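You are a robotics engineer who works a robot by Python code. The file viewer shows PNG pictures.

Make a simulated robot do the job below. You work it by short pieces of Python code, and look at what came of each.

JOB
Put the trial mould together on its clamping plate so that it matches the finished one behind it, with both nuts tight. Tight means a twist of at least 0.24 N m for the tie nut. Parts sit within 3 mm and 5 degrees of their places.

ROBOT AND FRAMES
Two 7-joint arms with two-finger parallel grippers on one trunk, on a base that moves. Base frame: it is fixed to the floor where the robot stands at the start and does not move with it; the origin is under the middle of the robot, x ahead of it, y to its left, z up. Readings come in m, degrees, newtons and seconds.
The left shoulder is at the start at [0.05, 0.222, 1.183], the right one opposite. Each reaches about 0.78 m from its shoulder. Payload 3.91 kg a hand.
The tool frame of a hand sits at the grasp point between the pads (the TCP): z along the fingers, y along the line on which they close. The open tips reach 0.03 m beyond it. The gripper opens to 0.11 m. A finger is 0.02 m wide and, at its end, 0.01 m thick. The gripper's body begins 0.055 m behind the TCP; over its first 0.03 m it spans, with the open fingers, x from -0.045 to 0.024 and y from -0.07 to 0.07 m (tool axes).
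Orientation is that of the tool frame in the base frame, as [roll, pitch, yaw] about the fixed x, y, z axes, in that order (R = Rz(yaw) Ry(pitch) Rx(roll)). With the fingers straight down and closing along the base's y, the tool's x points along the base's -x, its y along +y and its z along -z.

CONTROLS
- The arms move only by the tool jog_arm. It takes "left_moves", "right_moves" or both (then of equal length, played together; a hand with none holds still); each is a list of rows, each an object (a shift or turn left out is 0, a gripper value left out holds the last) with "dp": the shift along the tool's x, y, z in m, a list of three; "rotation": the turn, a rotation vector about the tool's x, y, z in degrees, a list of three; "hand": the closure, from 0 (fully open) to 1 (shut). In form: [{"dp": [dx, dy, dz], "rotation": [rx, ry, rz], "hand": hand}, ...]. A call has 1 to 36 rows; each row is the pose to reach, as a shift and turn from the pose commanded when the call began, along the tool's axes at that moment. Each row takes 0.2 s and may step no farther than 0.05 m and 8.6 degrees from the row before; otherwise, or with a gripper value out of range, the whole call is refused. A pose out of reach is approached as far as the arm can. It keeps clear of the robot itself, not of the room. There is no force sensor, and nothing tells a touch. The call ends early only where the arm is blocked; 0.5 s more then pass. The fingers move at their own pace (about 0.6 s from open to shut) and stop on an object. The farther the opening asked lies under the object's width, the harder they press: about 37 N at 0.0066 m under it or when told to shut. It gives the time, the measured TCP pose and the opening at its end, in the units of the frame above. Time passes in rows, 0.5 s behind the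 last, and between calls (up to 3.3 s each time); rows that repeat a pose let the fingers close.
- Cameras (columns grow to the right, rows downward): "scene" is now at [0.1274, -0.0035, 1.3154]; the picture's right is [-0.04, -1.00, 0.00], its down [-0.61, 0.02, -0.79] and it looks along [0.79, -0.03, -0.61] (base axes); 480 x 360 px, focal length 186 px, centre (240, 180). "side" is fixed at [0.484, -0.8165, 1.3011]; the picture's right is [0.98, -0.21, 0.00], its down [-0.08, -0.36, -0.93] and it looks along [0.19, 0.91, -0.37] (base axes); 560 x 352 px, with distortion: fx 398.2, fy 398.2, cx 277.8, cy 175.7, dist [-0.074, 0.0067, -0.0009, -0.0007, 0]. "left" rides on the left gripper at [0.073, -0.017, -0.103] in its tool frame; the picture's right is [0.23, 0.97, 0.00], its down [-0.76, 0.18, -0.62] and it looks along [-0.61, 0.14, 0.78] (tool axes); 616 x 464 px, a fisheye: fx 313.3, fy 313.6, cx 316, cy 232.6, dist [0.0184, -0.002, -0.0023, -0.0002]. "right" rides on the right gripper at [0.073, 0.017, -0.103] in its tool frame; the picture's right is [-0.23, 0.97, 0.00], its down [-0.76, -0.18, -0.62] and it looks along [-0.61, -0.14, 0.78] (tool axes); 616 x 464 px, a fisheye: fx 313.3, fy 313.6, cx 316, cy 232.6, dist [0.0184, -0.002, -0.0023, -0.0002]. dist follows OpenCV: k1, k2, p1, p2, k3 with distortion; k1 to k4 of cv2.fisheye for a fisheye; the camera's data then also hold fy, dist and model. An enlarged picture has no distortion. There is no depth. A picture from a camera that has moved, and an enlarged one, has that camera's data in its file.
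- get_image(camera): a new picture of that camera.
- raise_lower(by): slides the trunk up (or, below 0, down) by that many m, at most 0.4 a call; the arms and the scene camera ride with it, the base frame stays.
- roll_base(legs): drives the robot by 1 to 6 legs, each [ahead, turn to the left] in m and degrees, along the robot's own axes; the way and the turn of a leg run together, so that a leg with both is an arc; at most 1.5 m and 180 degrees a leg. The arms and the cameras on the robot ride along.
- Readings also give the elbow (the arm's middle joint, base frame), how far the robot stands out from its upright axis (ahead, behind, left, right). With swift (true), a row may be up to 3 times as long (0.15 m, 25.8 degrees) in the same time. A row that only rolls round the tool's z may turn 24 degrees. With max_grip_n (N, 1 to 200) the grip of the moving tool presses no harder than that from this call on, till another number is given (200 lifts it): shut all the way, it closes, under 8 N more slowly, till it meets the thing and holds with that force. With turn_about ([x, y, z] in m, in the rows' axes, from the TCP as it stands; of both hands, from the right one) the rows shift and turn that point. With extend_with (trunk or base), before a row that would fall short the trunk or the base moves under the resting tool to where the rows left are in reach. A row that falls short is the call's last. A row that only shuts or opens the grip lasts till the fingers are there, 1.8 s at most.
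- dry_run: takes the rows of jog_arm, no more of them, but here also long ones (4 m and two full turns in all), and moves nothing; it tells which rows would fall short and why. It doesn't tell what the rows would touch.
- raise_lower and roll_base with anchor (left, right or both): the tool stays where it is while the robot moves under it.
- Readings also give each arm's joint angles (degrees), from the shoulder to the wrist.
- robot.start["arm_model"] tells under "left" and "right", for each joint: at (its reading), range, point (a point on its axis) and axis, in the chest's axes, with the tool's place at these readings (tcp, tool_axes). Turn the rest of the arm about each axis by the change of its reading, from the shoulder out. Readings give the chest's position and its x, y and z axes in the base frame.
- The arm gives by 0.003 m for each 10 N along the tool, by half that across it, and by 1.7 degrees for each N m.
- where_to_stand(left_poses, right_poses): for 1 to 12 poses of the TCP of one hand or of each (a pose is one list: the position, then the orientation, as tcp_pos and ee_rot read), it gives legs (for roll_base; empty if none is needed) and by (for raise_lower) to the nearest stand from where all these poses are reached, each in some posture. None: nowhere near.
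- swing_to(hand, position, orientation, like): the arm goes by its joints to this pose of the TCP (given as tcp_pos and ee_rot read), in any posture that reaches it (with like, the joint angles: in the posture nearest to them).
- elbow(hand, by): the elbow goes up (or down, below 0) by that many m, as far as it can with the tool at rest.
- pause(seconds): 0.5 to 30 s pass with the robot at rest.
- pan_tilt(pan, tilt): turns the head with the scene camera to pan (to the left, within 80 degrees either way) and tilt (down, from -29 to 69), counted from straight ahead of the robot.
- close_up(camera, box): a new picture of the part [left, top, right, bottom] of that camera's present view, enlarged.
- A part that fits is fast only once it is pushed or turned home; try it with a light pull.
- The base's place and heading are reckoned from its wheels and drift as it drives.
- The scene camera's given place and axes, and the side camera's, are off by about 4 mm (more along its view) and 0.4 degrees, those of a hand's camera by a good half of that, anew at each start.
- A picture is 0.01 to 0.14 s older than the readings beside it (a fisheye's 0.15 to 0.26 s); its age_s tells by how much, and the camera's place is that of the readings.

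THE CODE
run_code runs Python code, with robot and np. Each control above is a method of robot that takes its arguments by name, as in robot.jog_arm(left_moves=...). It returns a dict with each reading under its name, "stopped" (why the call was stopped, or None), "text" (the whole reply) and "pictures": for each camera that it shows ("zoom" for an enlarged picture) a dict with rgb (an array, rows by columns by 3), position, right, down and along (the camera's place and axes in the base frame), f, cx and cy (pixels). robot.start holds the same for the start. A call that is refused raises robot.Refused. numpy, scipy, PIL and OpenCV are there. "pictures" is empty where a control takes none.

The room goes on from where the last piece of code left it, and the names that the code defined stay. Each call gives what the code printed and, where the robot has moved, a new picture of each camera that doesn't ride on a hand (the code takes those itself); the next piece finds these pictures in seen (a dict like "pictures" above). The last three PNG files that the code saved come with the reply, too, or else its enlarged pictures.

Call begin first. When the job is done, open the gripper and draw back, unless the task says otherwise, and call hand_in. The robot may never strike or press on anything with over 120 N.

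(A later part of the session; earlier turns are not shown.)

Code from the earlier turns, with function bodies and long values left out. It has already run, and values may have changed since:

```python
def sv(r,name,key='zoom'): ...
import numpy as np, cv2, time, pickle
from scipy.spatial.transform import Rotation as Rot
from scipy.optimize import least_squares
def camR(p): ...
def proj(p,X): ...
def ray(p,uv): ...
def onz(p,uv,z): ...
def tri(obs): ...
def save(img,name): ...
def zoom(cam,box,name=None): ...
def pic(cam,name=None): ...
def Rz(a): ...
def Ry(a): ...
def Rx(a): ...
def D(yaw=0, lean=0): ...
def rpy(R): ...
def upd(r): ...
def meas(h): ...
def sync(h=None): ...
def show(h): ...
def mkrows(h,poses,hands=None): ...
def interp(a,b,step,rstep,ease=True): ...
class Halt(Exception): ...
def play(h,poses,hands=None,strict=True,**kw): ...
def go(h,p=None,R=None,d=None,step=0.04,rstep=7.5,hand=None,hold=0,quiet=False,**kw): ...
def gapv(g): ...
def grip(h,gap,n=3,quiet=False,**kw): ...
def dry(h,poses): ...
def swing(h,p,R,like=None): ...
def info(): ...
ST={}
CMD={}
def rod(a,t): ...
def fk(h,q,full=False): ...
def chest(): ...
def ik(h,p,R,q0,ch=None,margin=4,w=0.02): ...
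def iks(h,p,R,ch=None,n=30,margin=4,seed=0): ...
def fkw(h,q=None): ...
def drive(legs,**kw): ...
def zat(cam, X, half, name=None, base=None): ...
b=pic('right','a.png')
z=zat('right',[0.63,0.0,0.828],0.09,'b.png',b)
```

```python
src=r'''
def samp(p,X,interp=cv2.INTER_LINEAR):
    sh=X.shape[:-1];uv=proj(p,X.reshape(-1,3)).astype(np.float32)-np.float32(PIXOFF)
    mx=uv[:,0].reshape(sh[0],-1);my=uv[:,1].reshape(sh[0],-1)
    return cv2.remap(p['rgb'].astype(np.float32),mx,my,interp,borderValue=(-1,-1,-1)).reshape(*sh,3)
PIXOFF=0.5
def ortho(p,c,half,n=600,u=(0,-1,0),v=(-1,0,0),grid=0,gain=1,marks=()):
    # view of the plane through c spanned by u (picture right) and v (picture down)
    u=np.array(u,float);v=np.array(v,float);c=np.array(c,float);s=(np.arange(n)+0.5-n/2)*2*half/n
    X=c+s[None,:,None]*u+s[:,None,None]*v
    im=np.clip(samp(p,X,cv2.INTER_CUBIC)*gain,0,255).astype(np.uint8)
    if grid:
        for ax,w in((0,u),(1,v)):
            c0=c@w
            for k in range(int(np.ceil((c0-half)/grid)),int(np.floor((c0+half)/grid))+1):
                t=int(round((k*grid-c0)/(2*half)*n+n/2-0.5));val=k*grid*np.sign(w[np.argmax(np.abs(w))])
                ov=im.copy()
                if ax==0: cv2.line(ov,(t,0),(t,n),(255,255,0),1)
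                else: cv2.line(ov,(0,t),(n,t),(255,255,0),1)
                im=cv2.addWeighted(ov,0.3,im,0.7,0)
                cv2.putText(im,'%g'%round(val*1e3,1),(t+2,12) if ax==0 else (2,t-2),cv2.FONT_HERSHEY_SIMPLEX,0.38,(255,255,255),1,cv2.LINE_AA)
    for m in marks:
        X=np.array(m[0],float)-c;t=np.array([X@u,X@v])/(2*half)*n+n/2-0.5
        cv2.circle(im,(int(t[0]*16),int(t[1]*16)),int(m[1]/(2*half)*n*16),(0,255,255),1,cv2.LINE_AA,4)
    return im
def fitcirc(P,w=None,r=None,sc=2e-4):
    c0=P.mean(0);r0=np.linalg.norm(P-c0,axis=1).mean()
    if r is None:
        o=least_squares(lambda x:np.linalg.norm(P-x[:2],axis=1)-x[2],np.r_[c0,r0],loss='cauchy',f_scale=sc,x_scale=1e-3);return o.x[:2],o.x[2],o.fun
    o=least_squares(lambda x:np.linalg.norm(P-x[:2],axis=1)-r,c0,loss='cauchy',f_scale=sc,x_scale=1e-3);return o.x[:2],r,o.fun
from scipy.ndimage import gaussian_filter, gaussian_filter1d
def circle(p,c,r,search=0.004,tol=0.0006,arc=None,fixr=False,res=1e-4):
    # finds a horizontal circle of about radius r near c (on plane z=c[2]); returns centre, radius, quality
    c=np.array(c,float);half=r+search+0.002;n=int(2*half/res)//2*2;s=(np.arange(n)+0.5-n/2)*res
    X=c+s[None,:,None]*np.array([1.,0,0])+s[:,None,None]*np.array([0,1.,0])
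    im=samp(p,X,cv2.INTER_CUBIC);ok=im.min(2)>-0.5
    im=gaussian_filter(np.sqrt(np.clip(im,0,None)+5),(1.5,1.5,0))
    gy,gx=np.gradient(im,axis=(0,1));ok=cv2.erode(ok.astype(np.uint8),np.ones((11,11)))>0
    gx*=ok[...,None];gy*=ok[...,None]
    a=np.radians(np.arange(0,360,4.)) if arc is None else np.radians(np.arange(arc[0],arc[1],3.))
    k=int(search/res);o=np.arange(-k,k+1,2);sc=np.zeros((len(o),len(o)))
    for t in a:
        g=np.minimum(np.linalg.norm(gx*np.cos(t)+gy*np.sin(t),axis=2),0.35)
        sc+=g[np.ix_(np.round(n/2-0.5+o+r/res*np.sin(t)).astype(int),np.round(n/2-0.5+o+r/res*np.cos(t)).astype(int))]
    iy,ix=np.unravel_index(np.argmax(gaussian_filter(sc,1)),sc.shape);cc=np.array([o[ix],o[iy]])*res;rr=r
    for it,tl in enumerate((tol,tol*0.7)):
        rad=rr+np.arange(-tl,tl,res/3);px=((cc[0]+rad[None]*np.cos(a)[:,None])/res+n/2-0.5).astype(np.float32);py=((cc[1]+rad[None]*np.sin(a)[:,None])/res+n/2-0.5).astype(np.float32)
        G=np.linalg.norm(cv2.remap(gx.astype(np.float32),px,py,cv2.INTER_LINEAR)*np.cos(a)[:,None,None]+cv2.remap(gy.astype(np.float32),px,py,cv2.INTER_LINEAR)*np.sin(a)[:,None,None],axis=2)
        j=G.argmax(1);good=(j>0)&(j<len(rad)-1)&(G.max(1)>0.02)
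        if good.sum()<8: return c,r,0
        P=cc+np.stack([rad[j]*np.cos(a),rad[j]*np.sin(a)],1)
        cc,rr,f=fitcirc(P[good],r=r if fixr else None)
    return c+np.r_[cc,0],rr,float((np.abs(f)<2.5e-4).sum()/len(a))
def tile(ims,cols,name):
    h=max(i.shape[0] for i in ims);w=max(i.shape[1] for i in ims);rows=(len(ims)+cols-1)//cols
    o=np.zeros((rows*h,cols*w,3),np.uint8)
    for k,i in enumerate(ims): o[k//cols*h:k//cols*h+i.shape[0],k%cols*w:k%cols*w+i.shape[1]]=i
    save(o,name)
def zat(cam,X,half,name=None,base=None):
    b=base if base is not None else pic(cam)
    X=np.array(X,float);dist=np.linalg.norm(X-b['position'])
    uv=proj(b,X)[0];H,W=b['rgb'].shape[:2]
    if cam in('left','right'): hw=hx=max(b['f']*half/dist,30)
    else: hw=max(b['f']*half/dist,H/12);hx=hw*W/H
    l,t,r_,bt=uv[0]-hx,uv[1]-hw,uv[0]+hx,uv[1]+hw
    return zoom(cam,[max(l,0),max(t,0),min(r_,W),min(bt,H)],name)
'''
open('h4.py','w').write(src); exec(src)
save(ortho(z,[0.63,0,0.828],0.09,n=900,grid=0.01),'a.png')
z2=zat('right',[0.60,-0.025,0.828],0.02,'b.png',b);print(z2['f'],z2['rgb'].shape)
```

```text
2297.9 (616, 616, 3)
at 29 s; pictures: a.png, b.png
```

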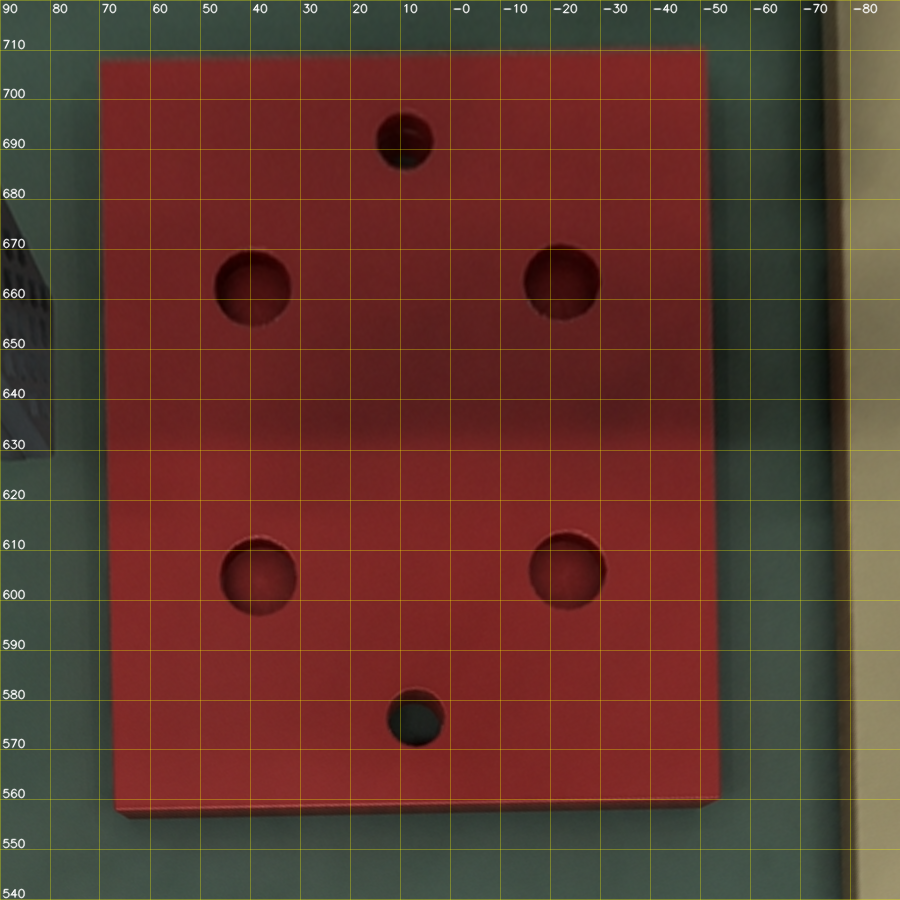

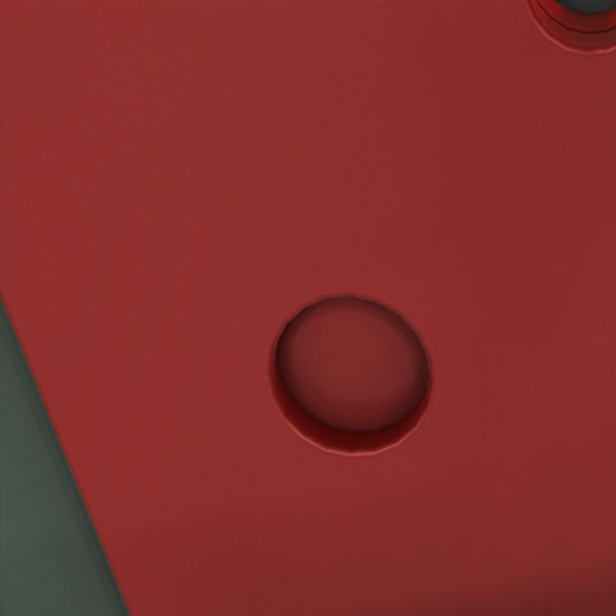

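```python
z=zoom('side',[222,205,316,264],'a.png'); z=zoom('side',[205,128,299,187],'b.png'); z=zoom('side',[250,122,344,181],'c.png')
```

```text
at 29 s; pictures: a.png, b.png, c.png
```

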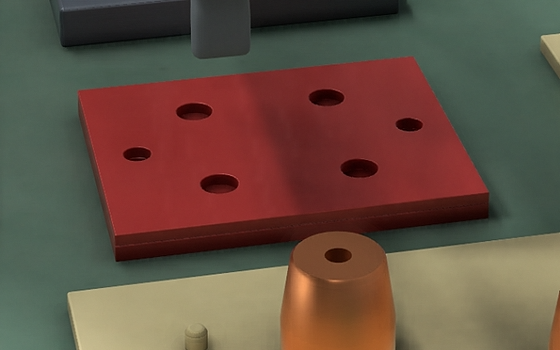

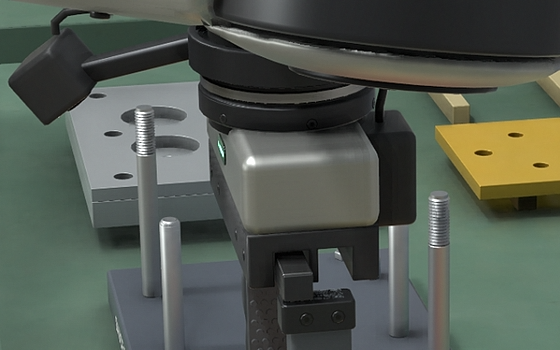

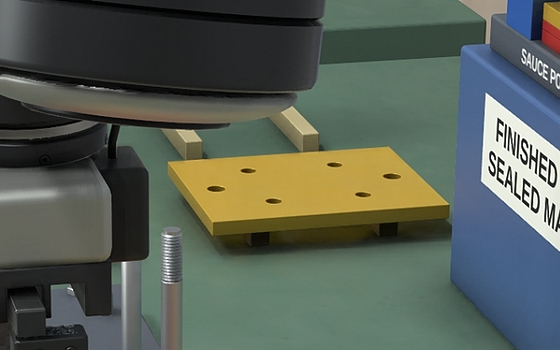

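```python
REDH=np.array([[0.5765,0.007],[0.6915,0.009],[0.6048,0.0385],[0.606,-0.0235],[0.6625,0.0395],[0.6635,-0.0225]]);REDR=[0.0057]*2+[0.0077]*4
CAL=[]
def calview(h,pts,half=0.018):
    b=pic(h);zs=[]
    for X in pts:
        uv=proj(b,X)[0]
        zs.append(zat(h,X,half,None,b) if (25<uv[0]<590 and 25<uv[1]<300) else None)
    CAL.append(dict(h=h,b=b,zs=zs,cmd=CMD[h],meas=meas(h),q=ST[h+'_joint angles'],chest=chest()));return b
pts=[np.r_[x,0.828] for x in REDH]
poses=[([0.60,0,0.94],0,0),([0.63,0,0.92],0,0),([0.63,0.0,0.93],40,0),([0.63,0.01,0.93],80,0),([0.64,0.0,1.0],30,-15),([0.64,0,0.94],-40,0),([0.64,0.0,0.94],-85,0),([0.64,0.0,0.94],-130,0),([0.65,0.0,0.94],-175,0)]
print(dry('right',[(p,D(y,l)) for p,y,l in poses]))
ims=[]
for p,y,l in poses[:1]:
    go('right',p,D(y,l),hold=1);ims.append(calview('right',pts)['rgb'])
t0=time.time()
for z,X,r in zip(CAL[0]['zs'],pts,REDR): print(circle(z,X,r))
print(time.time()-t0)
```

```text
right hand would fall short: row 8, 9 (row 8: joint 6, 7 at its end (1 is at the shoulder); short by 0.001 m and 31.0 degrees; another posture of the arm reaches the last pose; with extend_with the robot looks for a place from which the rows are in reach)
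right t=30 pos [ 0.6022 -0.0002  0.939 ] meas-cmd mm [ 2.2 -0.2 -1. ] rot [ 0.1 -0.2  0.3] gap 0.1099 q [91.0, 61.6, -103.7, 132.3, 81.4, -80.1, 91.7] stopped None
(array([0.576, 0.005, 0.828]), np.float64(0.005748268592547759), 0.8444444444444444)
(array([0.6905, 0.0073, 0.828 ]), np.float64(0.005664348377805362), 0.8777777777777778)
(array([0.604 , 0.0363, 0.828 ]), np.float64(0.007668956175781604), 0.9666666666666667)
(array([ 0.6052, -0.0252,  0.828 ]), np.float64(0.007672469529502982), 0.9555555555555556)
(array([0.6612, 0.0374, 0.828 ]), np.float64(0.007607755048780339), 0.9222222222222223)
(array([ 0.6625, -0.024 ,  0.828 ]), np.float64(0.0075412201350089575), 0.9222222222222223)
1.7919723987579346
at 30 s; pictures: scene, side, 060_zoom.png, 061_zoom.png, 062_zoom.png
```

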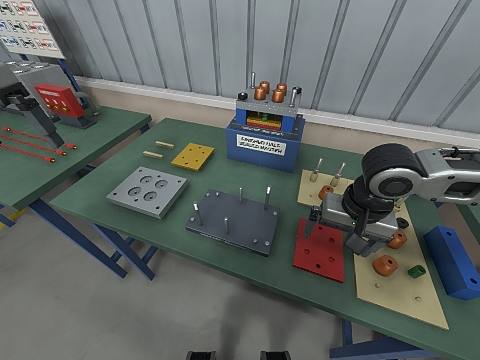

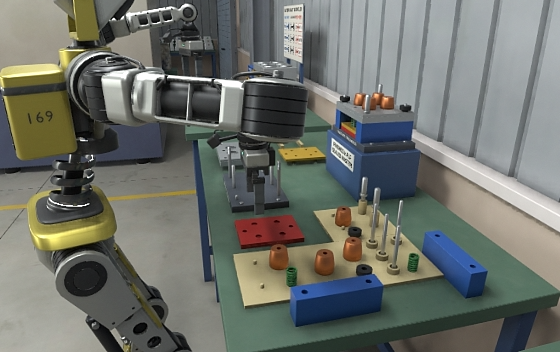

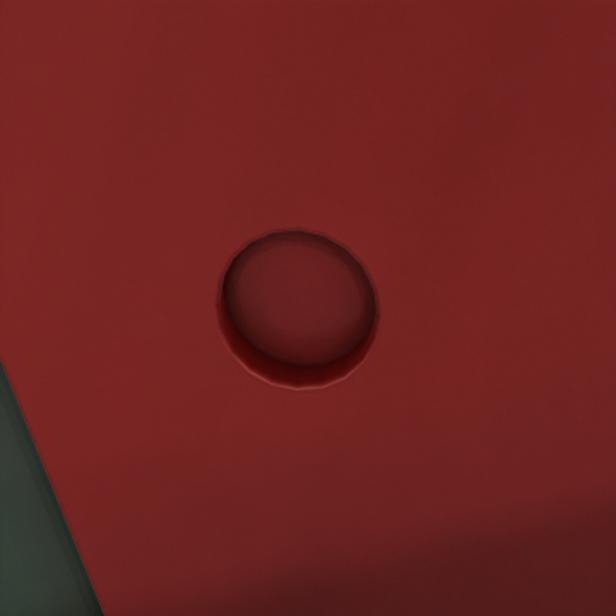

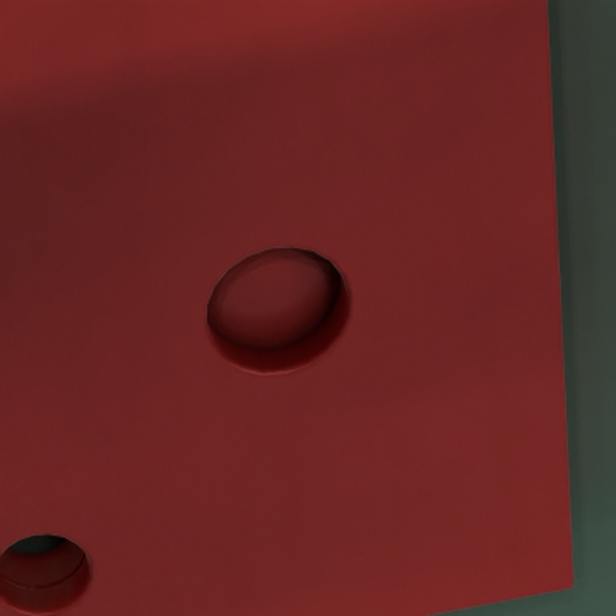

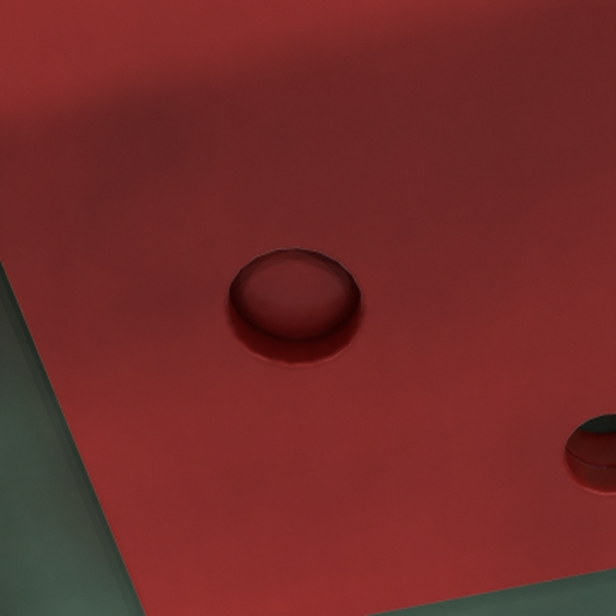

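```python
box=[262,115,312,165]
ref=None
def probe(tag):
    global ref
    z=zoom('right',box)
    if ref is None: ref=z
    q=dict(ref);q['rgb']=z['rgb']
    c,_,ql=circle(q,pts[3],0.0077)
    c2,_,_=circle(z,pts[3],0.0077)
    print(tag,'cam',z['position'],z['along'],'tcp',ST['right_tcp_pos'],'fixedcam',np.round(c[:2]*1e3,2),'owncam',np.round(c2[:2]*1e3,2),round(ql,2),ST['time_s'],ST['chest position'])
probe('now');probe('now')
for i in range(3):
    upd(robot.pause(seconds=1));probe('pause')
for i in range(3):
    go('right',quiet=True);probe('noop')
for d in [(0.01,0,0),(-0.01,0,0),(0,0.01,0),(0,-0.01,0),(0,0,0.02)]:
    go('right',d=d,quiet=True);go('right',d=-np.array(d),quiet=True,hold=1);probe(str(d))
```

```text
now cam [0.5271 0.0147 1.0428] [ 0.6099 -0.1373 -0.7805] tcp [0.6022, -0.0002, 0.939] fixedcam [605.23 -25.17] owncam [605.23 -25.17] 0.96 30.0 [0.2282, 0.0855, 1.1825]
now cam [0.5271 0.0147 1.0428] [ 0.6099 -0.1373 -0.7805] tcp [0.6022, -0.0002, 0.939] fixedcam [605.23 -25.17] owncam [605.23 -25.17] 0.96 30.0 [0.2282, 0.0855, 1.1825]
pause cam [0.527  0.0148 1.0429] [ 0.6099 -0.1372 -0.7805] tcp [0.6021, -0.0001, 0.939] fixedcam [605.32 -25.17] owncam [605.27 -25.09] 0.96 31.0 [0.2282, 0.0855, 1.1825]
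pause cam [0.527  0.0148 1.0429] [ 0.6099 -0.1372 -0.7805] tcp [0.6021, -0.0002, 0.939] fixedcam [605.32 -25.15] owncam [605.26 -25.07] 0.94 32.0 [0.2282, 0.0855, 1.1825]
pause cam [0.527  0.0148 1.0429] [ 0.6099 -0.1373 -0.7805] tcp [0.6021, -0.0002, 0.939] fixedcam [605.32 -25.13] owncam [605.26 -25.08] 0.97 33.0 [0.2282, 0.0855, 1.1825]
noop cam [0.527  0.0148 1.0429] [ 0.6099 -0.1372 -0.7805] tcp [0.6021, -0.0002, 0.939] fixedcam [605.31 -25.15] owncam [605.25 -25.08] 0.96 33.3 [0.2282, 0.0855, 1.1825]
noop cam [0.527  0.0148 1.0429] [ 0.6099 -0.1372 -0.7805] tcp [0.6021, -0.0002, 0.939] fixedcam [605.32 -25.15] owncam [605.26 -25.08] 0.96 33.6 [0.2282, 0.0855, 1.1825]
noop cam [0.527  0.0148 1.0429] [ 0.6099 -0.1372 -0.7805] tcp [0.6021, -0.0002, 0.939] fixedcam [605.31 -25.14] owncam [605.25 -25.08] 0.96 33.9 [0.2282, 0.0855, 1.1825]
(0.01, 0, 0) cam [0.5283 0.0171 1.0423] [ 0.6121 -0.1365 -0.779 ] tcp [0.6016, -0.001, 0.9402] fixedcam [602.73 -26.13] owncam [604.41 -23.53] 0.97 35.1 [0.2282, 0.0855, 1.1825]
(-0.01, 0, 0) cam [0.5288 0.0176 1.0441] [ 0.6083 -0.1371 -0.7818] tcp [0.6034, -0.0007, 0.9404] fixedcam [606.69 -25.8 ] owncam [608.35 -23.  ] 0.97 36.3 [0.2283, 0.0855, 1.1825]
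(0, 0.01, 0) cam [0.526  0.0169 1.0439] [ 0.6116 -0.1365 -0.7793] tcp [0.5993, -0.0016, 0.9401] fixedcam [605.62 -27.72] owncam [605.44 -25.43] 0.96 37.5 [0.2282, 0.0854, 1.1825]
(0, -0.01, 0) cam [0.5238 0.0174 1.0438] [ 0.6099 -0.1375 -0.7804] tcp [0.5986, 0.0004, 0.9397] fixedcam [606.96 -21.69] owncam [604.05 -19.2 ] 0.94 38.7 [0.2284, 0.0859, 1.1825]
(0, 0, 0.02) cam [0.5262 0.0179 1.0426] [ 0.6106 -0.1361 -0.7802] tcp [0.5995, -0.0002, 0.9399] fixedcam [607.02 -26.51] owncam [606.24 -23.02] 0.96 40.0 [0.2279, 0.0849, 1.1853]
at 40 s; pictures: scene, side, 086_zoom.png, 089_zoom.png, 092_zoom.png
```

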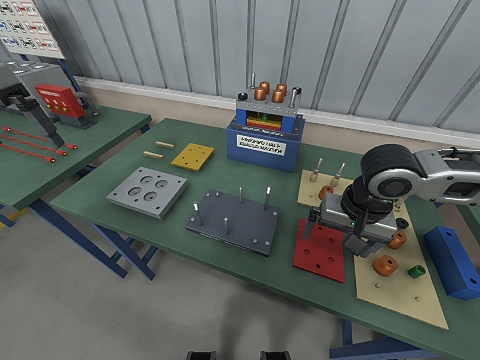

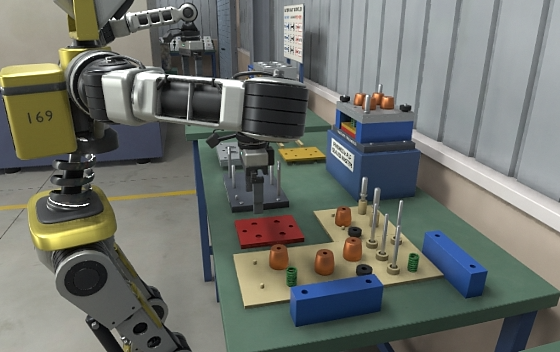

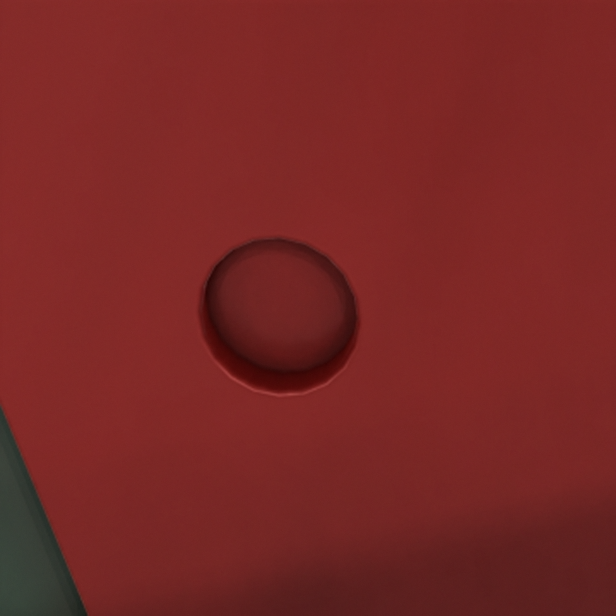

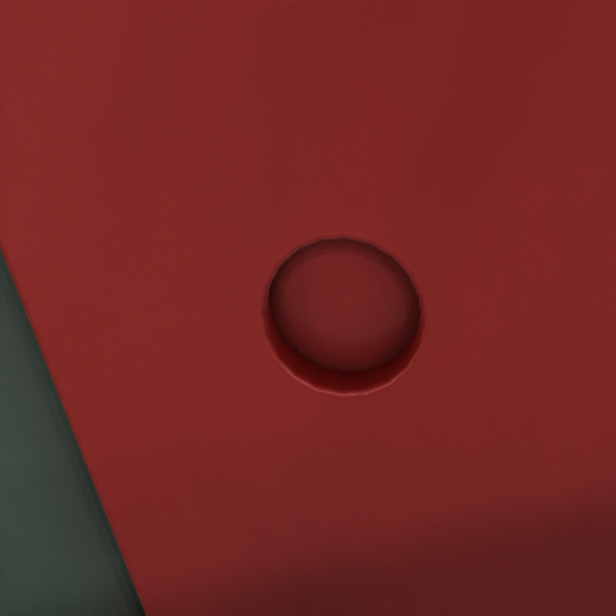

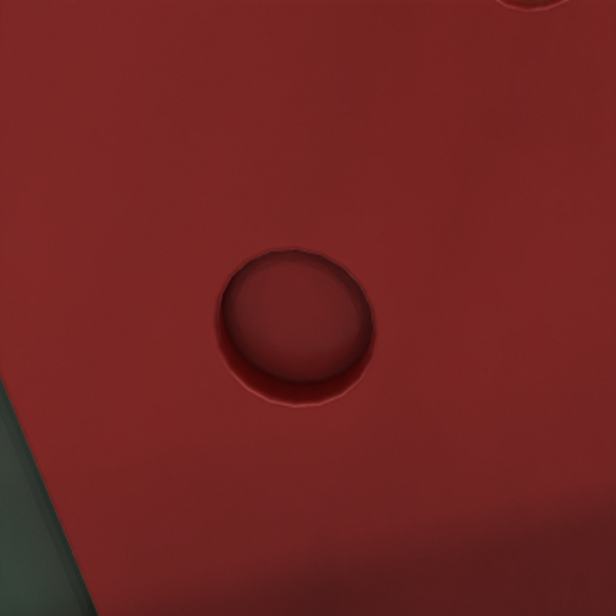

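```python
def rest(s=0.8): return upd(robot.pause(seconds=s))
rest();probe('rest')
for d in [(0.01,0,0),(-0.01,0,0),(0,0.01,0),(0,-0.01,0),(0,0,0.02),(0,0,-0.02)]:
    go('right',d=d,quiet=True);go('right',d=-np.array(d),quiet=True);rest();probe(str(d))
for d in [(0.0005,0,0)]*3+[(-0.0005,0,0)]*3+[(0,0.0005,0)]*3+[(0,-0.0005,0)]*3:
    go('right',d=d,quiet=True);rest();probe(str(d))
save(np.zeros((8,8,3),np.uint8),'a.png')
```

```text
rest cam [0.5262 0.0179 1.0425] [ 0.6104 -0.1363 -0.7802] tcp [0.5995, -0.0002, 0.9398] fixedcam [606.99 -26.53] owncam [606.12 -23.05] 0.97 40.8 [0.2279, 0.0849, 1.1853]
(0.01, 0, 0) cam [0.5264 0.0175 1.0424] [ 0.6105 -0.1362 -0.7802] tcp [0.6, -0.0011, 0.9395] fixedcam [606.74 -26.08] owncam [606.06 -22.95] 0.96 42.7 [0.2279, 0.0849, 1.1853]
(-0.01, 0, 0) cam [0.5264 0.0175 1.0426] [ 0.6106 -0.1362 -0.7801] tcp [0.6002, -0.0013, 0.9406] fixedcam [606.69 -26.09] owncam [606.12 -23.  ] 0.96 44.6 [0.2279, 0.0849, 1.1853]
(0, 0.01, 0) cam [0.5247 0.0176 1.0419] [ 0.6101 -0.1363 -0.7805] tcp [0.5989, 0.0002, 0.9388] fixedcam [607.78 -27.19] owncam [605.07 -23.78] 0.96 46.7 [0.2279, 0.0849, 1.1853]
(0, -0.01, 0) cam [0.5247 0.017  1.0441] [ 0.6121 -0.1364 -0.779 ] tcp [0.5974, -0.0017, 0.9398] fixedcam [607.71 -25.54] owncam [606.48 -23.39] 0.96 48.5 [0.2279, 0.0849, 1.1853]
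(0, 0, 0.02) cam [0.5241 0.0169 1.0417] [ 0.61   -0.1364 -0.7806] tcp [0.5992, -0.0004, 0.9379] fixedcam [608.2  -27.21] owncam [604.78 -24.5 ] 0.97 50.6 [0.2272, 0.0856, 1.1861]
(0, 0, -0.02) cam [0.5262 0.0171 1.042 ] [ 0.6102 -0.1375 -0.7803] tcp [0.601, -0.0001, 0.9388] fixedcam [606.37 -26.31] owncam [605.26 -23.72] 0.96 52.6 [0.2272, 0.0856, 1.1861]
(0.0005, 0, 0) cam [0.5262 0.0171 1.042 ] [ 0.6103 -0.1374 -0.7802] tcp [0.601, -0.0001, 0.9389] fixedcam [606.36 -26.35] owncam [605.27 -23.73] 0.96 53.6 [0.2272, 0.0856, 1.1861]
(0.0005, 0, 0) cam [0.5262 0.0171 1.042 ] [ 0.6103 -0.1375 -0.7802] tcp [0.601, -0.0001, 0.9389] fixedcam [606.36 -26.32] owncam [605.27 -23.71] 0.97 54.7 [0.2272, 0.0856, 1.1861]
(0.0005, 0, 0) cam [0.5281 0.0163 1.0421] [ 0.6113 -0.1356 -0.7797] tcp [0.6019, -0.0011, 0.9395] fixedcam [605.02 -25.7 ] owncam [606.16 -23.52] 0.96 56.0 [0.2272, 0.0856, 1.1861]
(-0.0005, 0, 0) cam [0.5259 0.0159 1.0428] [ 0.6119 -0.1367 -0.7791] tcp [0.6004, -0.0012, 0.9392] fixedcam [606.05 -25.4 ] owncam [605.46 -24.  ] 0.97 57.1 [0.2273, 0.0856, 1.1861]
(-0.0005, 0, 0) cam [0.526  0.0159 1.0428] [ 0.6119 -0.1368 -0.7791] tcp [0.6005, -0.0012, 0.9393] fixedcam [605.99 -25.33] owncam [605.48 -23.93] 0.97 58.2 [0.2272, 0.0856, 1.1861]
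(-0.0005, 0, 0) cam [0.5265 0.0168 1.0421] [ 0.6122 -0.1361 -0.7789] tcp [0.6002, -0.0006, 0.9384] fixedcam [606.4  -26.29] owncam [606.25 -23.81] 0.96 59.4 [0.2272, 0.0856, 1.1861]
(0, 0.0005, 0) cam [0.5265 0.0168 1.0421] [ 0.6123 -0.1362 -0.7788] tcp [0.6003, -0.0006, 0.9385] fixedcam [606.36 -26.29] owncam [606.23 -23.82] 0.96 60.5 [0.2272, 0.0856, 1.1861]
(0, 0.0005, 0) cam [0.5268 0.0162 1.043 ] [ 0.6108 -0.1369 -0.7799] tcp [0.5988, 0.0002, 0.9394] fixedcam [607.04 -26.57] owncam [607.07 -24.9 ] 0.96 62.0 [0.2272, 0.0856, 1.1861]
(0, 0.0005, 0) cam [0.5268 0.0162 1.0431] [ 0.6108 -0.1369 -0.7799] tcp [0.5987, 0.0002, 0.9394] fixedcam [607.05 -26.59] owncam [607.12 -24.92] 0.96 63.0 [0.2272, 0.0856, 1.1861]
(0, -0.0005, 0) cam [0.5268 0.0162 1.043 ] [ 0.6108 -0.1369 -0.7799] tcp [0.5987, 0.0002, 0.9394] fixedcam [607.06 -26.6 ] owncam [607.08 -24.92] 0.97 64.1 [0.2272, 0.0856, 1.1861]
(0, -0.0005, 0) cam [0.5247 0.016  1.0406] [ 0.6108 -0.137  -0.7797] tcp [0.5996, 0.0002, 0.9384] fixedcam [607.49 -26.8 ] owncam [604.53 -24.94] 0.97 65.3 [0.2272, 0.0856, 1.1861]
(0, -0.0005, 0) cam [0.5252 0.0161 1.0411] [ 0.6091 -0.1365 -0.7812] tcp [0.599, -0.0003, 0.9377] fixedcam [608.11 -25.47] owncam [605.3  -23.43] 0.97 66.6 [0.2272, 0.0856, 1.1861]
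at 67 s; pictures: scene, side, a.png
```

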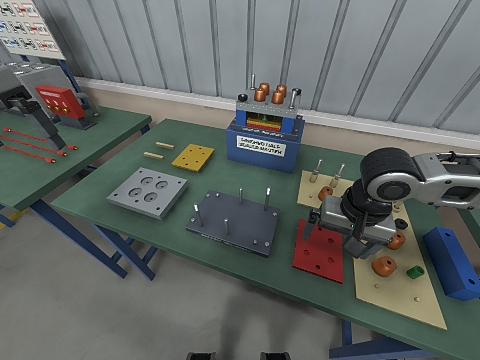

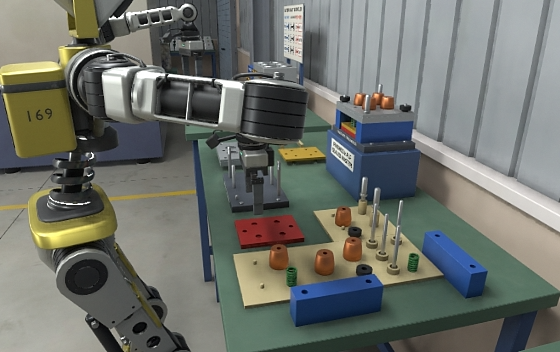

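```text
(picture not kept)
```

```python
CAL=[]
poses=[([0.60,0,0.94],0,0),([0.63,0,0.91],0,0),([0.63,0.0,0.92],35,0),([0.63,0.0,0.93],70,0),([0.63,-0.01,0.93],105,0),([0.63,-0.01,0.94],140,0),([0.63,-0.01,0.95],175,0),([0.63,-0.01,1.02],130,0),([0.62,0.0,1.03],60,-12),([0.60,0.0,1.02],0,0),([0.60,0.0,0.95],0,15),([0.63,0,0.93],-35,0),([0.63,0.0,0.93],-70,0),([0.62,0.0,0.92],-10,-15)]
print(dry('right',[(p,D(y,l)) for p,y,l in poses]))
ims=[]
for p,y,l in poses[:4]:
    go('right',p,D(y,l));rest(0.6);ims.append(calview('right',pts)['rgb'])
tile(ims,2,'a.png')
```

```text
every row is in reach
right t=67 pos [ 0.599  -0.0003  0.9377] meas-cmd mm [-1.  -0.3 -2.3] rot [ 0.1 -0.2  0.4] gap 0.1099 q [88.4, 61.6, -102.1, 132.6, 80.0, -80.5, 92.2] stopped None
right t=69 pos [ 0.6303 -0.0009  0.9096] meas-cmd mm [ 0.3 -0.9 -0.4] rot [ 0.1 -0.2  0.4] gap 0.1099 q [84.9, 59.8, -103.2, 124.4, 77.5, -76.9, 86.7] stopped None
right t=71 pos [ 0.6304 -0.0006  0.9196] meas-cmd mm [ 0.4 -0.6 -0.4] rot [-0.19 -0.25 -0.  ] gap 0.1099 q [89.0, 60.0, -105.2, 125.4, 79.9, -77.5, 52.3] stopped None
right t=74 pos [ 0.6308 -0.0002  0.929 ] meas-cmd mm [ 0.8 -0.2 -1. ] rot [-0.09  0.03  0.  ] gap 0.1099 q [91.7, 60.1, -106.2, 125.6, 82.1, -77.7, 16.9] stopped None
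at 75 s; pictures: scene, side, a.png
```

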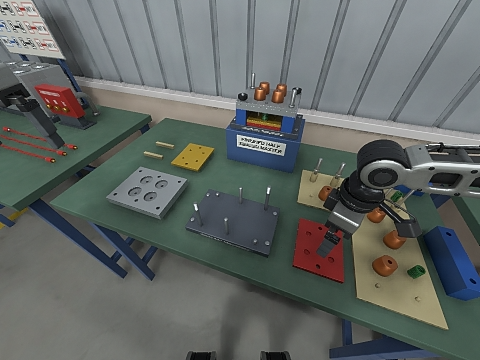

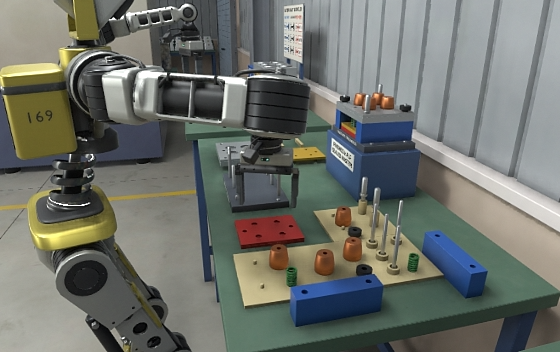

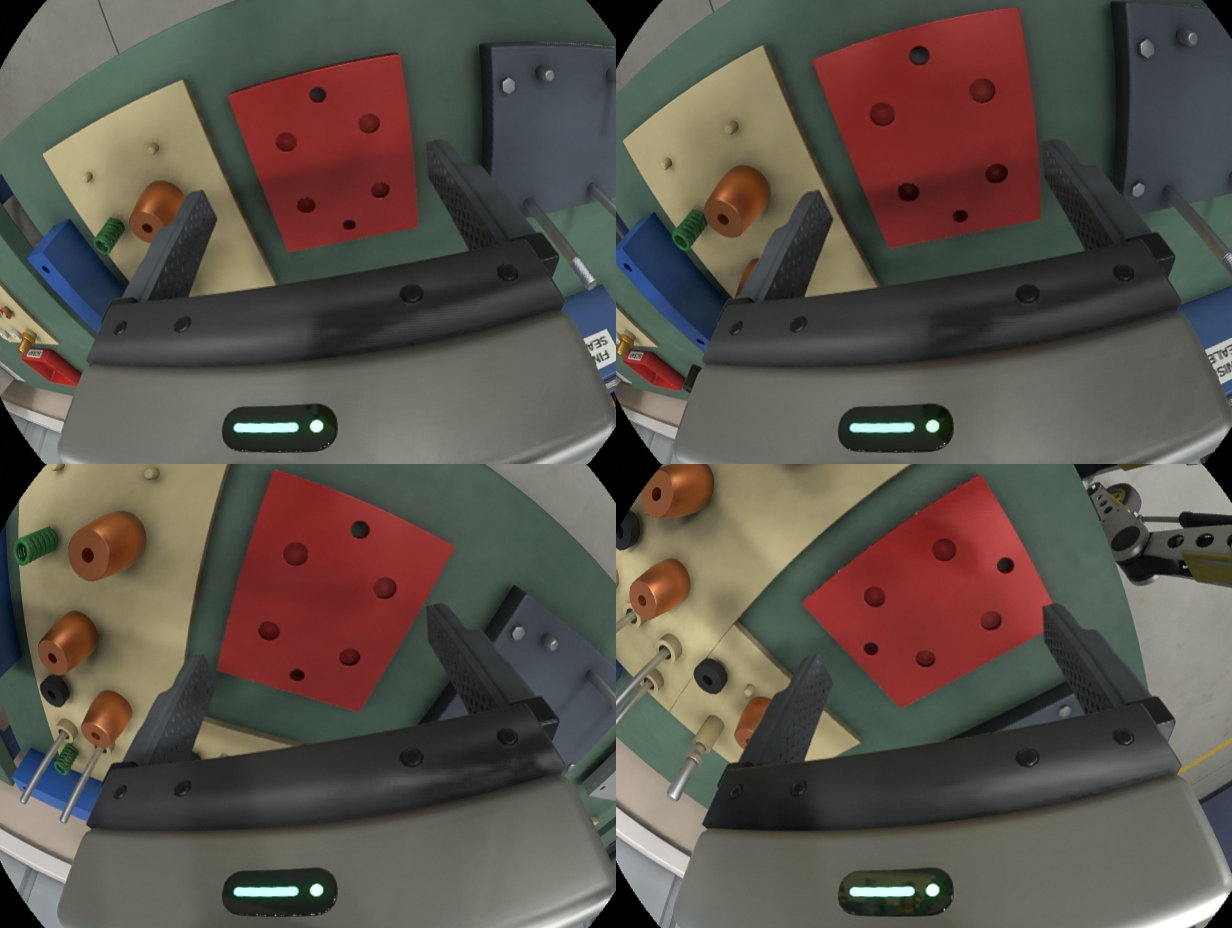

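```python
ims=[]
for p,y,l in poses[4:]:
    go('right',p,D(y,l),quiet=True);rest(0.6);ims.append(cv2.resize(calview('right',pts)['rgb'][:340],None,fx=0.7,fy=0.7))
show('right')
tile(ims,3,'a.png')
for v in CAL:
    v['det']=[]
    for z,X,r in zip(v['zs'],pts,REDR):
        v['det'].append(None if z is None else circle(z,X,r,search=0.007))
    print(' | '.join('-' if d is None else '%.1f %.1f r%.2f q%.1f'%(d[0][0]*1e3,d[0][1]*1e3,d[1]*1e3,d[2]) for d in v['det']))
```

```text
right t=102 pos [0.6212 0.0003 0.9188] meas-cmd mm [ 1.2  0.3 -1.2] rot [-0.21 -0.06 -0.05] gap 0.1099 q [87.4, 59.3, -106.0, 116.3, 96.0, -75.2, 85.2] stopped None
576.2 6.6 r5.71 q0.8 | 690.2 8.7 r5.63 q0.9 | 604.1 37.7 r7.63 q0.9 | 605.3 -23.4 r7.63 q1.0 | 661.1 38.8 r7.57 q0.9 | 662.2 -22.4 r7.50 q0.9
575.6 6.7 r5.92 q0.7 | 690.5 8.8 r5.66 q0.9 | 603.9 37.9 r7.69 q0.9 | 605.0 -23.4 r7.77 q0.9 | 661.1 39.0 r7.60 q0.9 | 662.3 -22.4 r7.55 q0.9
576.1 7.6 r5.85 q0.9 | 691.2 9.7 r5.70 q1.0 | 604.3 38.8 r7.75 q0.9 | 605.6 -22.7 r7.71 q0.9 | 661.8 39.9 r7.64 q0.9 | 663.0 -21.7 r7.63 q0.9
576.0 8.0 r5.89 q0.9 | 690.6 10.2 r5.69 q1.0 | 604.1 39.0 r7.78 q1.0 | 605.2 -22.1 r7.71 q0.9 | 661.4 40.2 r7.62 q0.9 | 662.5 -21.0 r7.64 q0.9
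577.2 7.9 r5.91 q1.0 | 691.9 10.3 r5.76 q0.9 | 605.2 39.1 r7.90 q1.0 | 606.5 -22.3 r7.93 q1.0 | 662.6 40.4 r7.68 q0.9 | 663.8 -21.1 r7.73 q0.9
575.6 8.1 r5.88 q0.9 | 690.0 10.4 r5.82 q0.9 | 603.7 39.2 r7.93 q1.0 | 604.9 -22.0 r7.94 q1.0 | 660.8 40.4 r7.84 q1.0 | 662.0 -20.9 r7.86 q1.0
576.3 9.0 r5.87 q0.9 | 690.0 11.3 r5.77 q0.8 | 604.2 39.9 r7.87 q1.0 | 605.3 -20.9 r7.89 q1.0 | 661.0 41.0 r7.88 q1.0 | 662.1 -19.9 r7.78 q1.0
575.2 7.8 r5.92 q1.0 | 688.9 10.1 r5.80 q0.9 | 603.1 38.8 r7.86 q1.0 | 604.3 -22.1 r7.89 q1.0 | 659.9 39.9 r7.77 q1.0 | 661.1 -21.0 r7.81 q1.0
576.6 6.7 r5.89 q0.9 | 690.4 8.9 r5.64 q0.9 | 604.4 37.6 r7.77 q1.0 | 605.7 -23.2 r7.70 q0.9 | 661.4 38.7 r7.57 q0.9 | 662.5 -22.1 r7.58 q0.9
576.9 6.6 r5.70 q0.9 | 690.9 8.6 r5.64 q1.0 | 604.8 37.6 r7.62 q1.0 | 605.9 -23.4 r7.61 q0.9 | 661.8 38.7 r7.57 q0.9 | 662.9 -22.5 r7.54 q0.9
576.2 6.2 r5.74 q1.0 | 690.4 8.3 r5.63 q0.9 | 604.1 37.4 r7.63 q0.9 | 605.3 -23.9 r7.62 q1.0 | 661.2 38.4 r7.57 q0.9 | 662.4 -22.8 r7.52 q0.9
574.4 5.7 r5.97 q0.9 | 689.2 7.9 r5.67 q1.0 | 602.5 37.0 r7.84 q0.8 | 603.7 -24.4 r7.84 q1.0 | 660.0 38.1 r7.65 q0.9 | 661.1 -23.4 r7.59 q1.0
573.6 6.5 r6.05 q1.0 | 688.2 8.6 r5.71 q0.9 | 601.6 37.7 r7.93 q1.0 | 602.8 -23.6 r7.90 q0.9 | 659.1 38.8 r7.67 q0.9 | 660.2 -22.6 r7.62 q0.9
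575.2 5.4 r5.95 q1.0 | 689.6 7.7 r5.66 q0.8 | 603.1 36.5 r7.85 q0.9 | 604.4 -24.6 r7.84 q1.0 | 660.4 37.7 r7.62 q0.9 | 661.7 -23.5 r7.57 q0.9
at 102 s; pictures: scene, side, a.png
```

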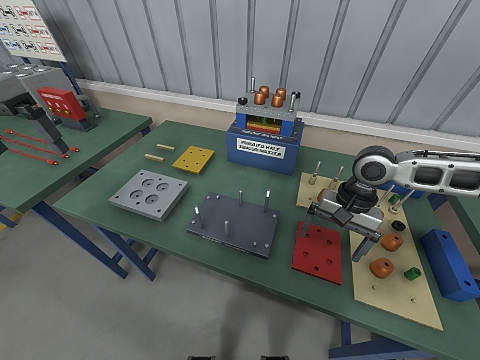

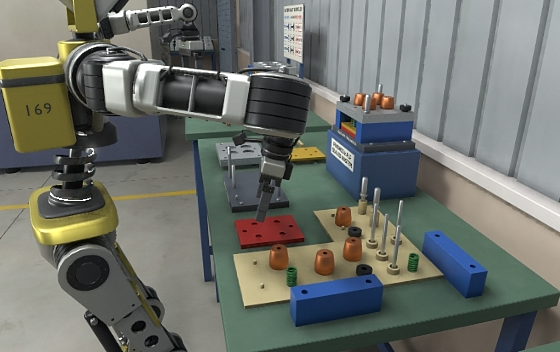

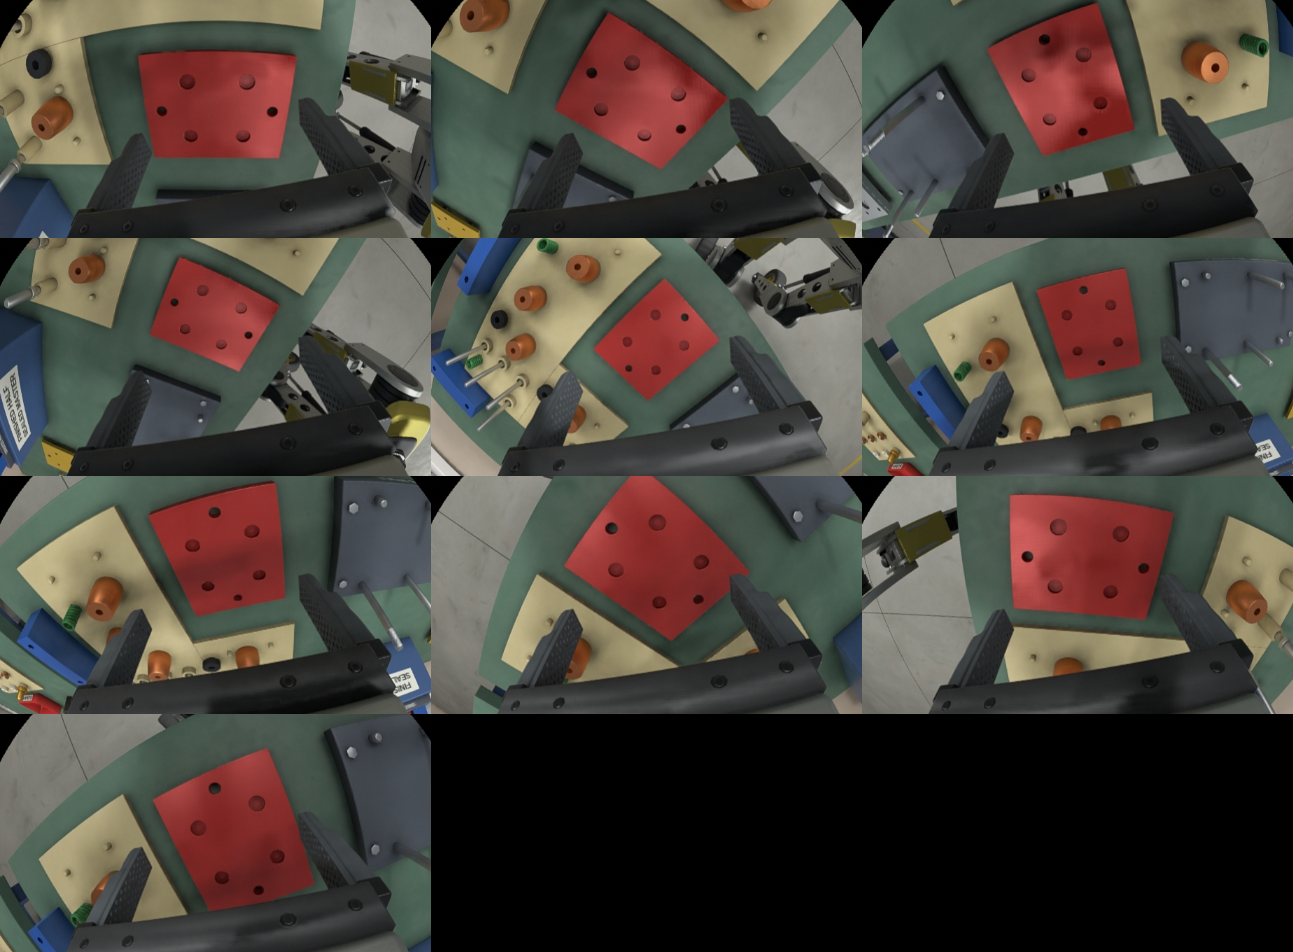

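```python
src=r'''
def T4(p,R):
    T=np.eye(4);T[:3,:3]=R;T[:3,3]=p;return T
def Tv(x): return T4(x[:3],Rot.from_rotvec(x[3:6]).as_matrix())
def vT(T): return np.r_[T[:3,3],Rot.from_matrix(T[:3,:3]).as_rotvec()]
inv=np.linalg.inv
def Tcam(p): return T4(p['position'],camR(p))
def withT(p,T):
    q=dict(p);q['position']=T[:3,3].copy();q['right']=T[:3,0].copy();q['down']=T[:3,1].copy();q['along']=T[:3,2].copy();return q
def ap(T,X): return np.array(X,float)@T[:3,:3].T+T[:3,3]
def meanT(Ts): return T4(np.mean([T[:3,3] for T in Ts],0),Rot.from_matrix([T[:3,:3] for T in Ts]).mean().as_matrix())
def handeye(views,P0,groups,sig=4e-4):
    Xn=meanT([inv(T4(*v['meas']))@Tcam(v['b']) for v in views])
    obs=[]
    for v in views:
        o=[]
        for k,d in enumerate(v['det']):
            if d is not None and d[2]>0.6:
                dc=camR(v['b']).T@(d[0]-v['b']['position']);o.append((k,dc/np.linalg.norm(dc)))
        obs.append(o)
    n=len(P0);g=max(groups)+1;P0=np.array(P0)
    def unpack(x):
        P=P0+np.c_[x[6:6+2*n].reshape(n,2),x[6+2*n:6+2*n+g][groups]];return Tv(x[:6]),P,x[6+2*n+g:].reshape(-1,6)
    w=np.r_[[1/7e-4]*3,[1/np.radians(0.09)]*3]
    def f(x):
        E,P,dv=unpack(x);r=[x[:3]/0.003,x[3:6]/np.radians(0.3)]
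        for v,o,d in zip(views,obs,dv):
            Tn=Tcam(v['b'])@Tv(d);r.append(d*w)
            r.append(vT(inv(T4(*v['meas']))@Tn@inv(Xn))*w)
            Ti=inv(Tn@E)
            for k,dc in o:
                c=ap(Ti,P[k]);r.append((c/np.linalg.norm(c)-dc)/sig)
        return np.concatenate(r)
    o=least_squares(f,np.zeros(6+2*n+g+6*len(views)),x_scale=1e-3,loss='soft_l1',f_scale=2)
    E,P,dv=unpack(o.x);C=inv(o.jac.T@o.jac);sd=np.sqrt(np.diag(C))
    print('cost',o.cost,len(o.fun),'E',np.round(o.x[:3]*1e3,2),np.round(np.degrees(o.x[3:6]),3),'sd',np.round(sd[:3]*1e3,2),np.round(np.degrees(sd[3:6]),3),'zsd',sd[6+2*n:6+2*n+g])
    print('view noise',np.round(dv[:,:3].std(0)*1e3,2),np.round(np.degrees(dv[:,3:].std(0)),3))
    return Xn,E,P,dv
'''
open('h5.py','w').write(src); exec(src)
Xn,E,P,dv=handeye(CAL,pts,[0]*6)
print(Xn);print(Xn@E);print(P)
print([np.round(np.linalg.norm(P[i]-P[j])*1e3,2) for i,j in[(0,1),(2,3),(4,5),(2,4),(3,5)]])
for v,d in zip(CAL,dv):
    Tt=Tcam(v['b'])@Tv(d)@inv(Xn); print(np.round((Tt[:3,3]-v['cmd'][0])*1e3,1),np.round(Rot.from_matrix(Tt[:3,:3]@v['cmd'][1].T).as_rotvec(degrees=True),2),'meas',np.round((v['meas'][0]-Tt[:3,3])*1e3,1))
```

```text
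cost 48.92574224517119 426 E [ 0.81 -0.43  1.87] [-0.084 -0.034  0.099] sd [0.46 0.89 1.2 ] [0.064 0.16  0.199] zsd [0.0014]
view noise [0.7  0.39 0.49] [0.028 0.031 0.035]
[[-0.2277 -0.7618 -0.6065  0.0731]
 [ 0.9737 -0.1785 -0.1415  0.0173]
 [-0.0005 -0.6228  0.7824 -0.1038]
 [ 0.      0.      0.      1.    ]]
[[-0.2294 -0.7605 -0.6075  0.0721]
 [ 0.9733 -0.18   -0.1423  0.0179]
 [-0.0011 -0.6239  0.7815 -0.1021]
 [ 0.      0.      0.      1.    ]]
[[ 0.5768  0.007   0.831 ]
 [ 0.6888  0.0089  0.831 ]
 [ 0.6043  0.0374  0.831 ]
 [ 0.6053 -0.0225  0.831 ]
 [ 0.6603  0.0384  0.831 ]
 [ 0.6613 -0.0216  0.831 ]]
[np.float64(112.03), np.float64(59.93), np.float64(59.98), np.float64(56.03), np.float64(56.0)]
[-1.1 -0.9 -2. ] [ 0.11 -0.2   0.32] meas [ 0.1  0.6 -0.3]
[ 0.2  0.4 -1.1] [ 0.07 -0.25  0.32] meas [-0.1 -1.3  0.9]
[-0.1 -0.4 -1. ] [-0.22 -0.28 -0.06] meas [ 0.6 -0.   0.6]
[ 0.5 -0.2 -1.9] [-0.14  0.08 -0.03] meas [0.2 0.1 0.8]
[ 0.6 -0.5 -2.2] [-0.06  0.1  -0.06] meas [ 0.7 -0.5 -0.6]
[ 0.5  0.3 -1.9] [-0.2  -0.03 -0.07] meas [ 0.7 -1.  -0.7]
[-0.2  0.6 -0.7] [-0.16 -0.15 -0.03] meas [ 0.3 -0.5 -0.2]
[-0.3 -0.2 -0.5] [-0.09 -0.22  0.27] meas [-0.3 -1.   0.3]
[ 0.3 -0.3 -1.8] [-0.02 -0.14  0.17] meas [-0.7  0.2  0.1]
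[-1.   0.1 -1. ] [-0.05 -0.11  0.05] meas [-0.  -1.  -0.4]
[-0.6 -0.6 -1.7] [ 0.03 -0.03  0.03] meas [ 1.5 -0.9 -0.1]
[-0.6  0.3 -1.4] [ 0.08 -0.22  0.24] meas [-0.4 -0.7 -0.3]
[-0.5 -0.5 -1.8] [-0.11 -0.01  0.19] meas [ 1.2  0.5 -0.2]
[-0.2 -0.2 -1.5] [-0.24  0.02 -0.05] meas [1.4 0.5 0.3]
at 102 s; pictures: none, as the robot has not moved
```

```python
EC={'right':E,'left':np.eye(4)};XN={'right':Xn}
XN['left']=Xn.copy();M=np.diag([1,-1,1,1.]);XN['left']=M@Xn@np.diag([-1,1,1,1.])
REDP=P.copy()
def camT(h,b):
    # best estimate of the true camera pose from the camera's reading, the TCP reading and the command
    if h not in EC: return Tcam(b)
    Ts=[Tcam(b),T4(*meas(h))@XN[h]]
    return meanT(Ts)@EC[h]
def shot(h,name=None):
    b=pic(h,name);return withT(b,camT(h,b))
def zs(h,b,X,half,name=None):
    return withT(zat(h,X,half,name,b),Tcam(b))
b=shot('right');z=zs('right',b,[0.633,0.008,0.831],0.085)
save(ortho(z,[0.633,0.008,0.831],0.085,n=850,grid=0.01),'a.png')
go('right',[0.62,0.02,1.0],D(20));print(dry('right',[([0.63,0.20,1.0],D(20))]))
go('right',[0.63,0.20,1.0],D(20));rest();b=shot('right','b.png')
z=zs('right',b,[0.64,0.256,0.86],0.14,'c.png')
```

```text
right t=104 pos [0.6207 0.0209 0.9976] meas-cmd mm [ 0.7  0.9 -2.4] rot [ 0.29 -0.21  0.  ] gap 0.1099 q [97.2, 57.1, -100.0, 127.7, 90.5, -84.3, 70.9] stopped None
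every row is in reach
right t=106 pos [0.6304 0.2021 0.9995] meas-cmd mm [ 0.4  2.1 -0.5] rot [-0.22  0.03 -0.1 ] gap 0.1099 q [95.6, 20.4, -98.1, 98.1, 94.4, -83.3, 77.8] stopped None
at 107 s; pictures: scene, side, a.png, b.png, c.png
```

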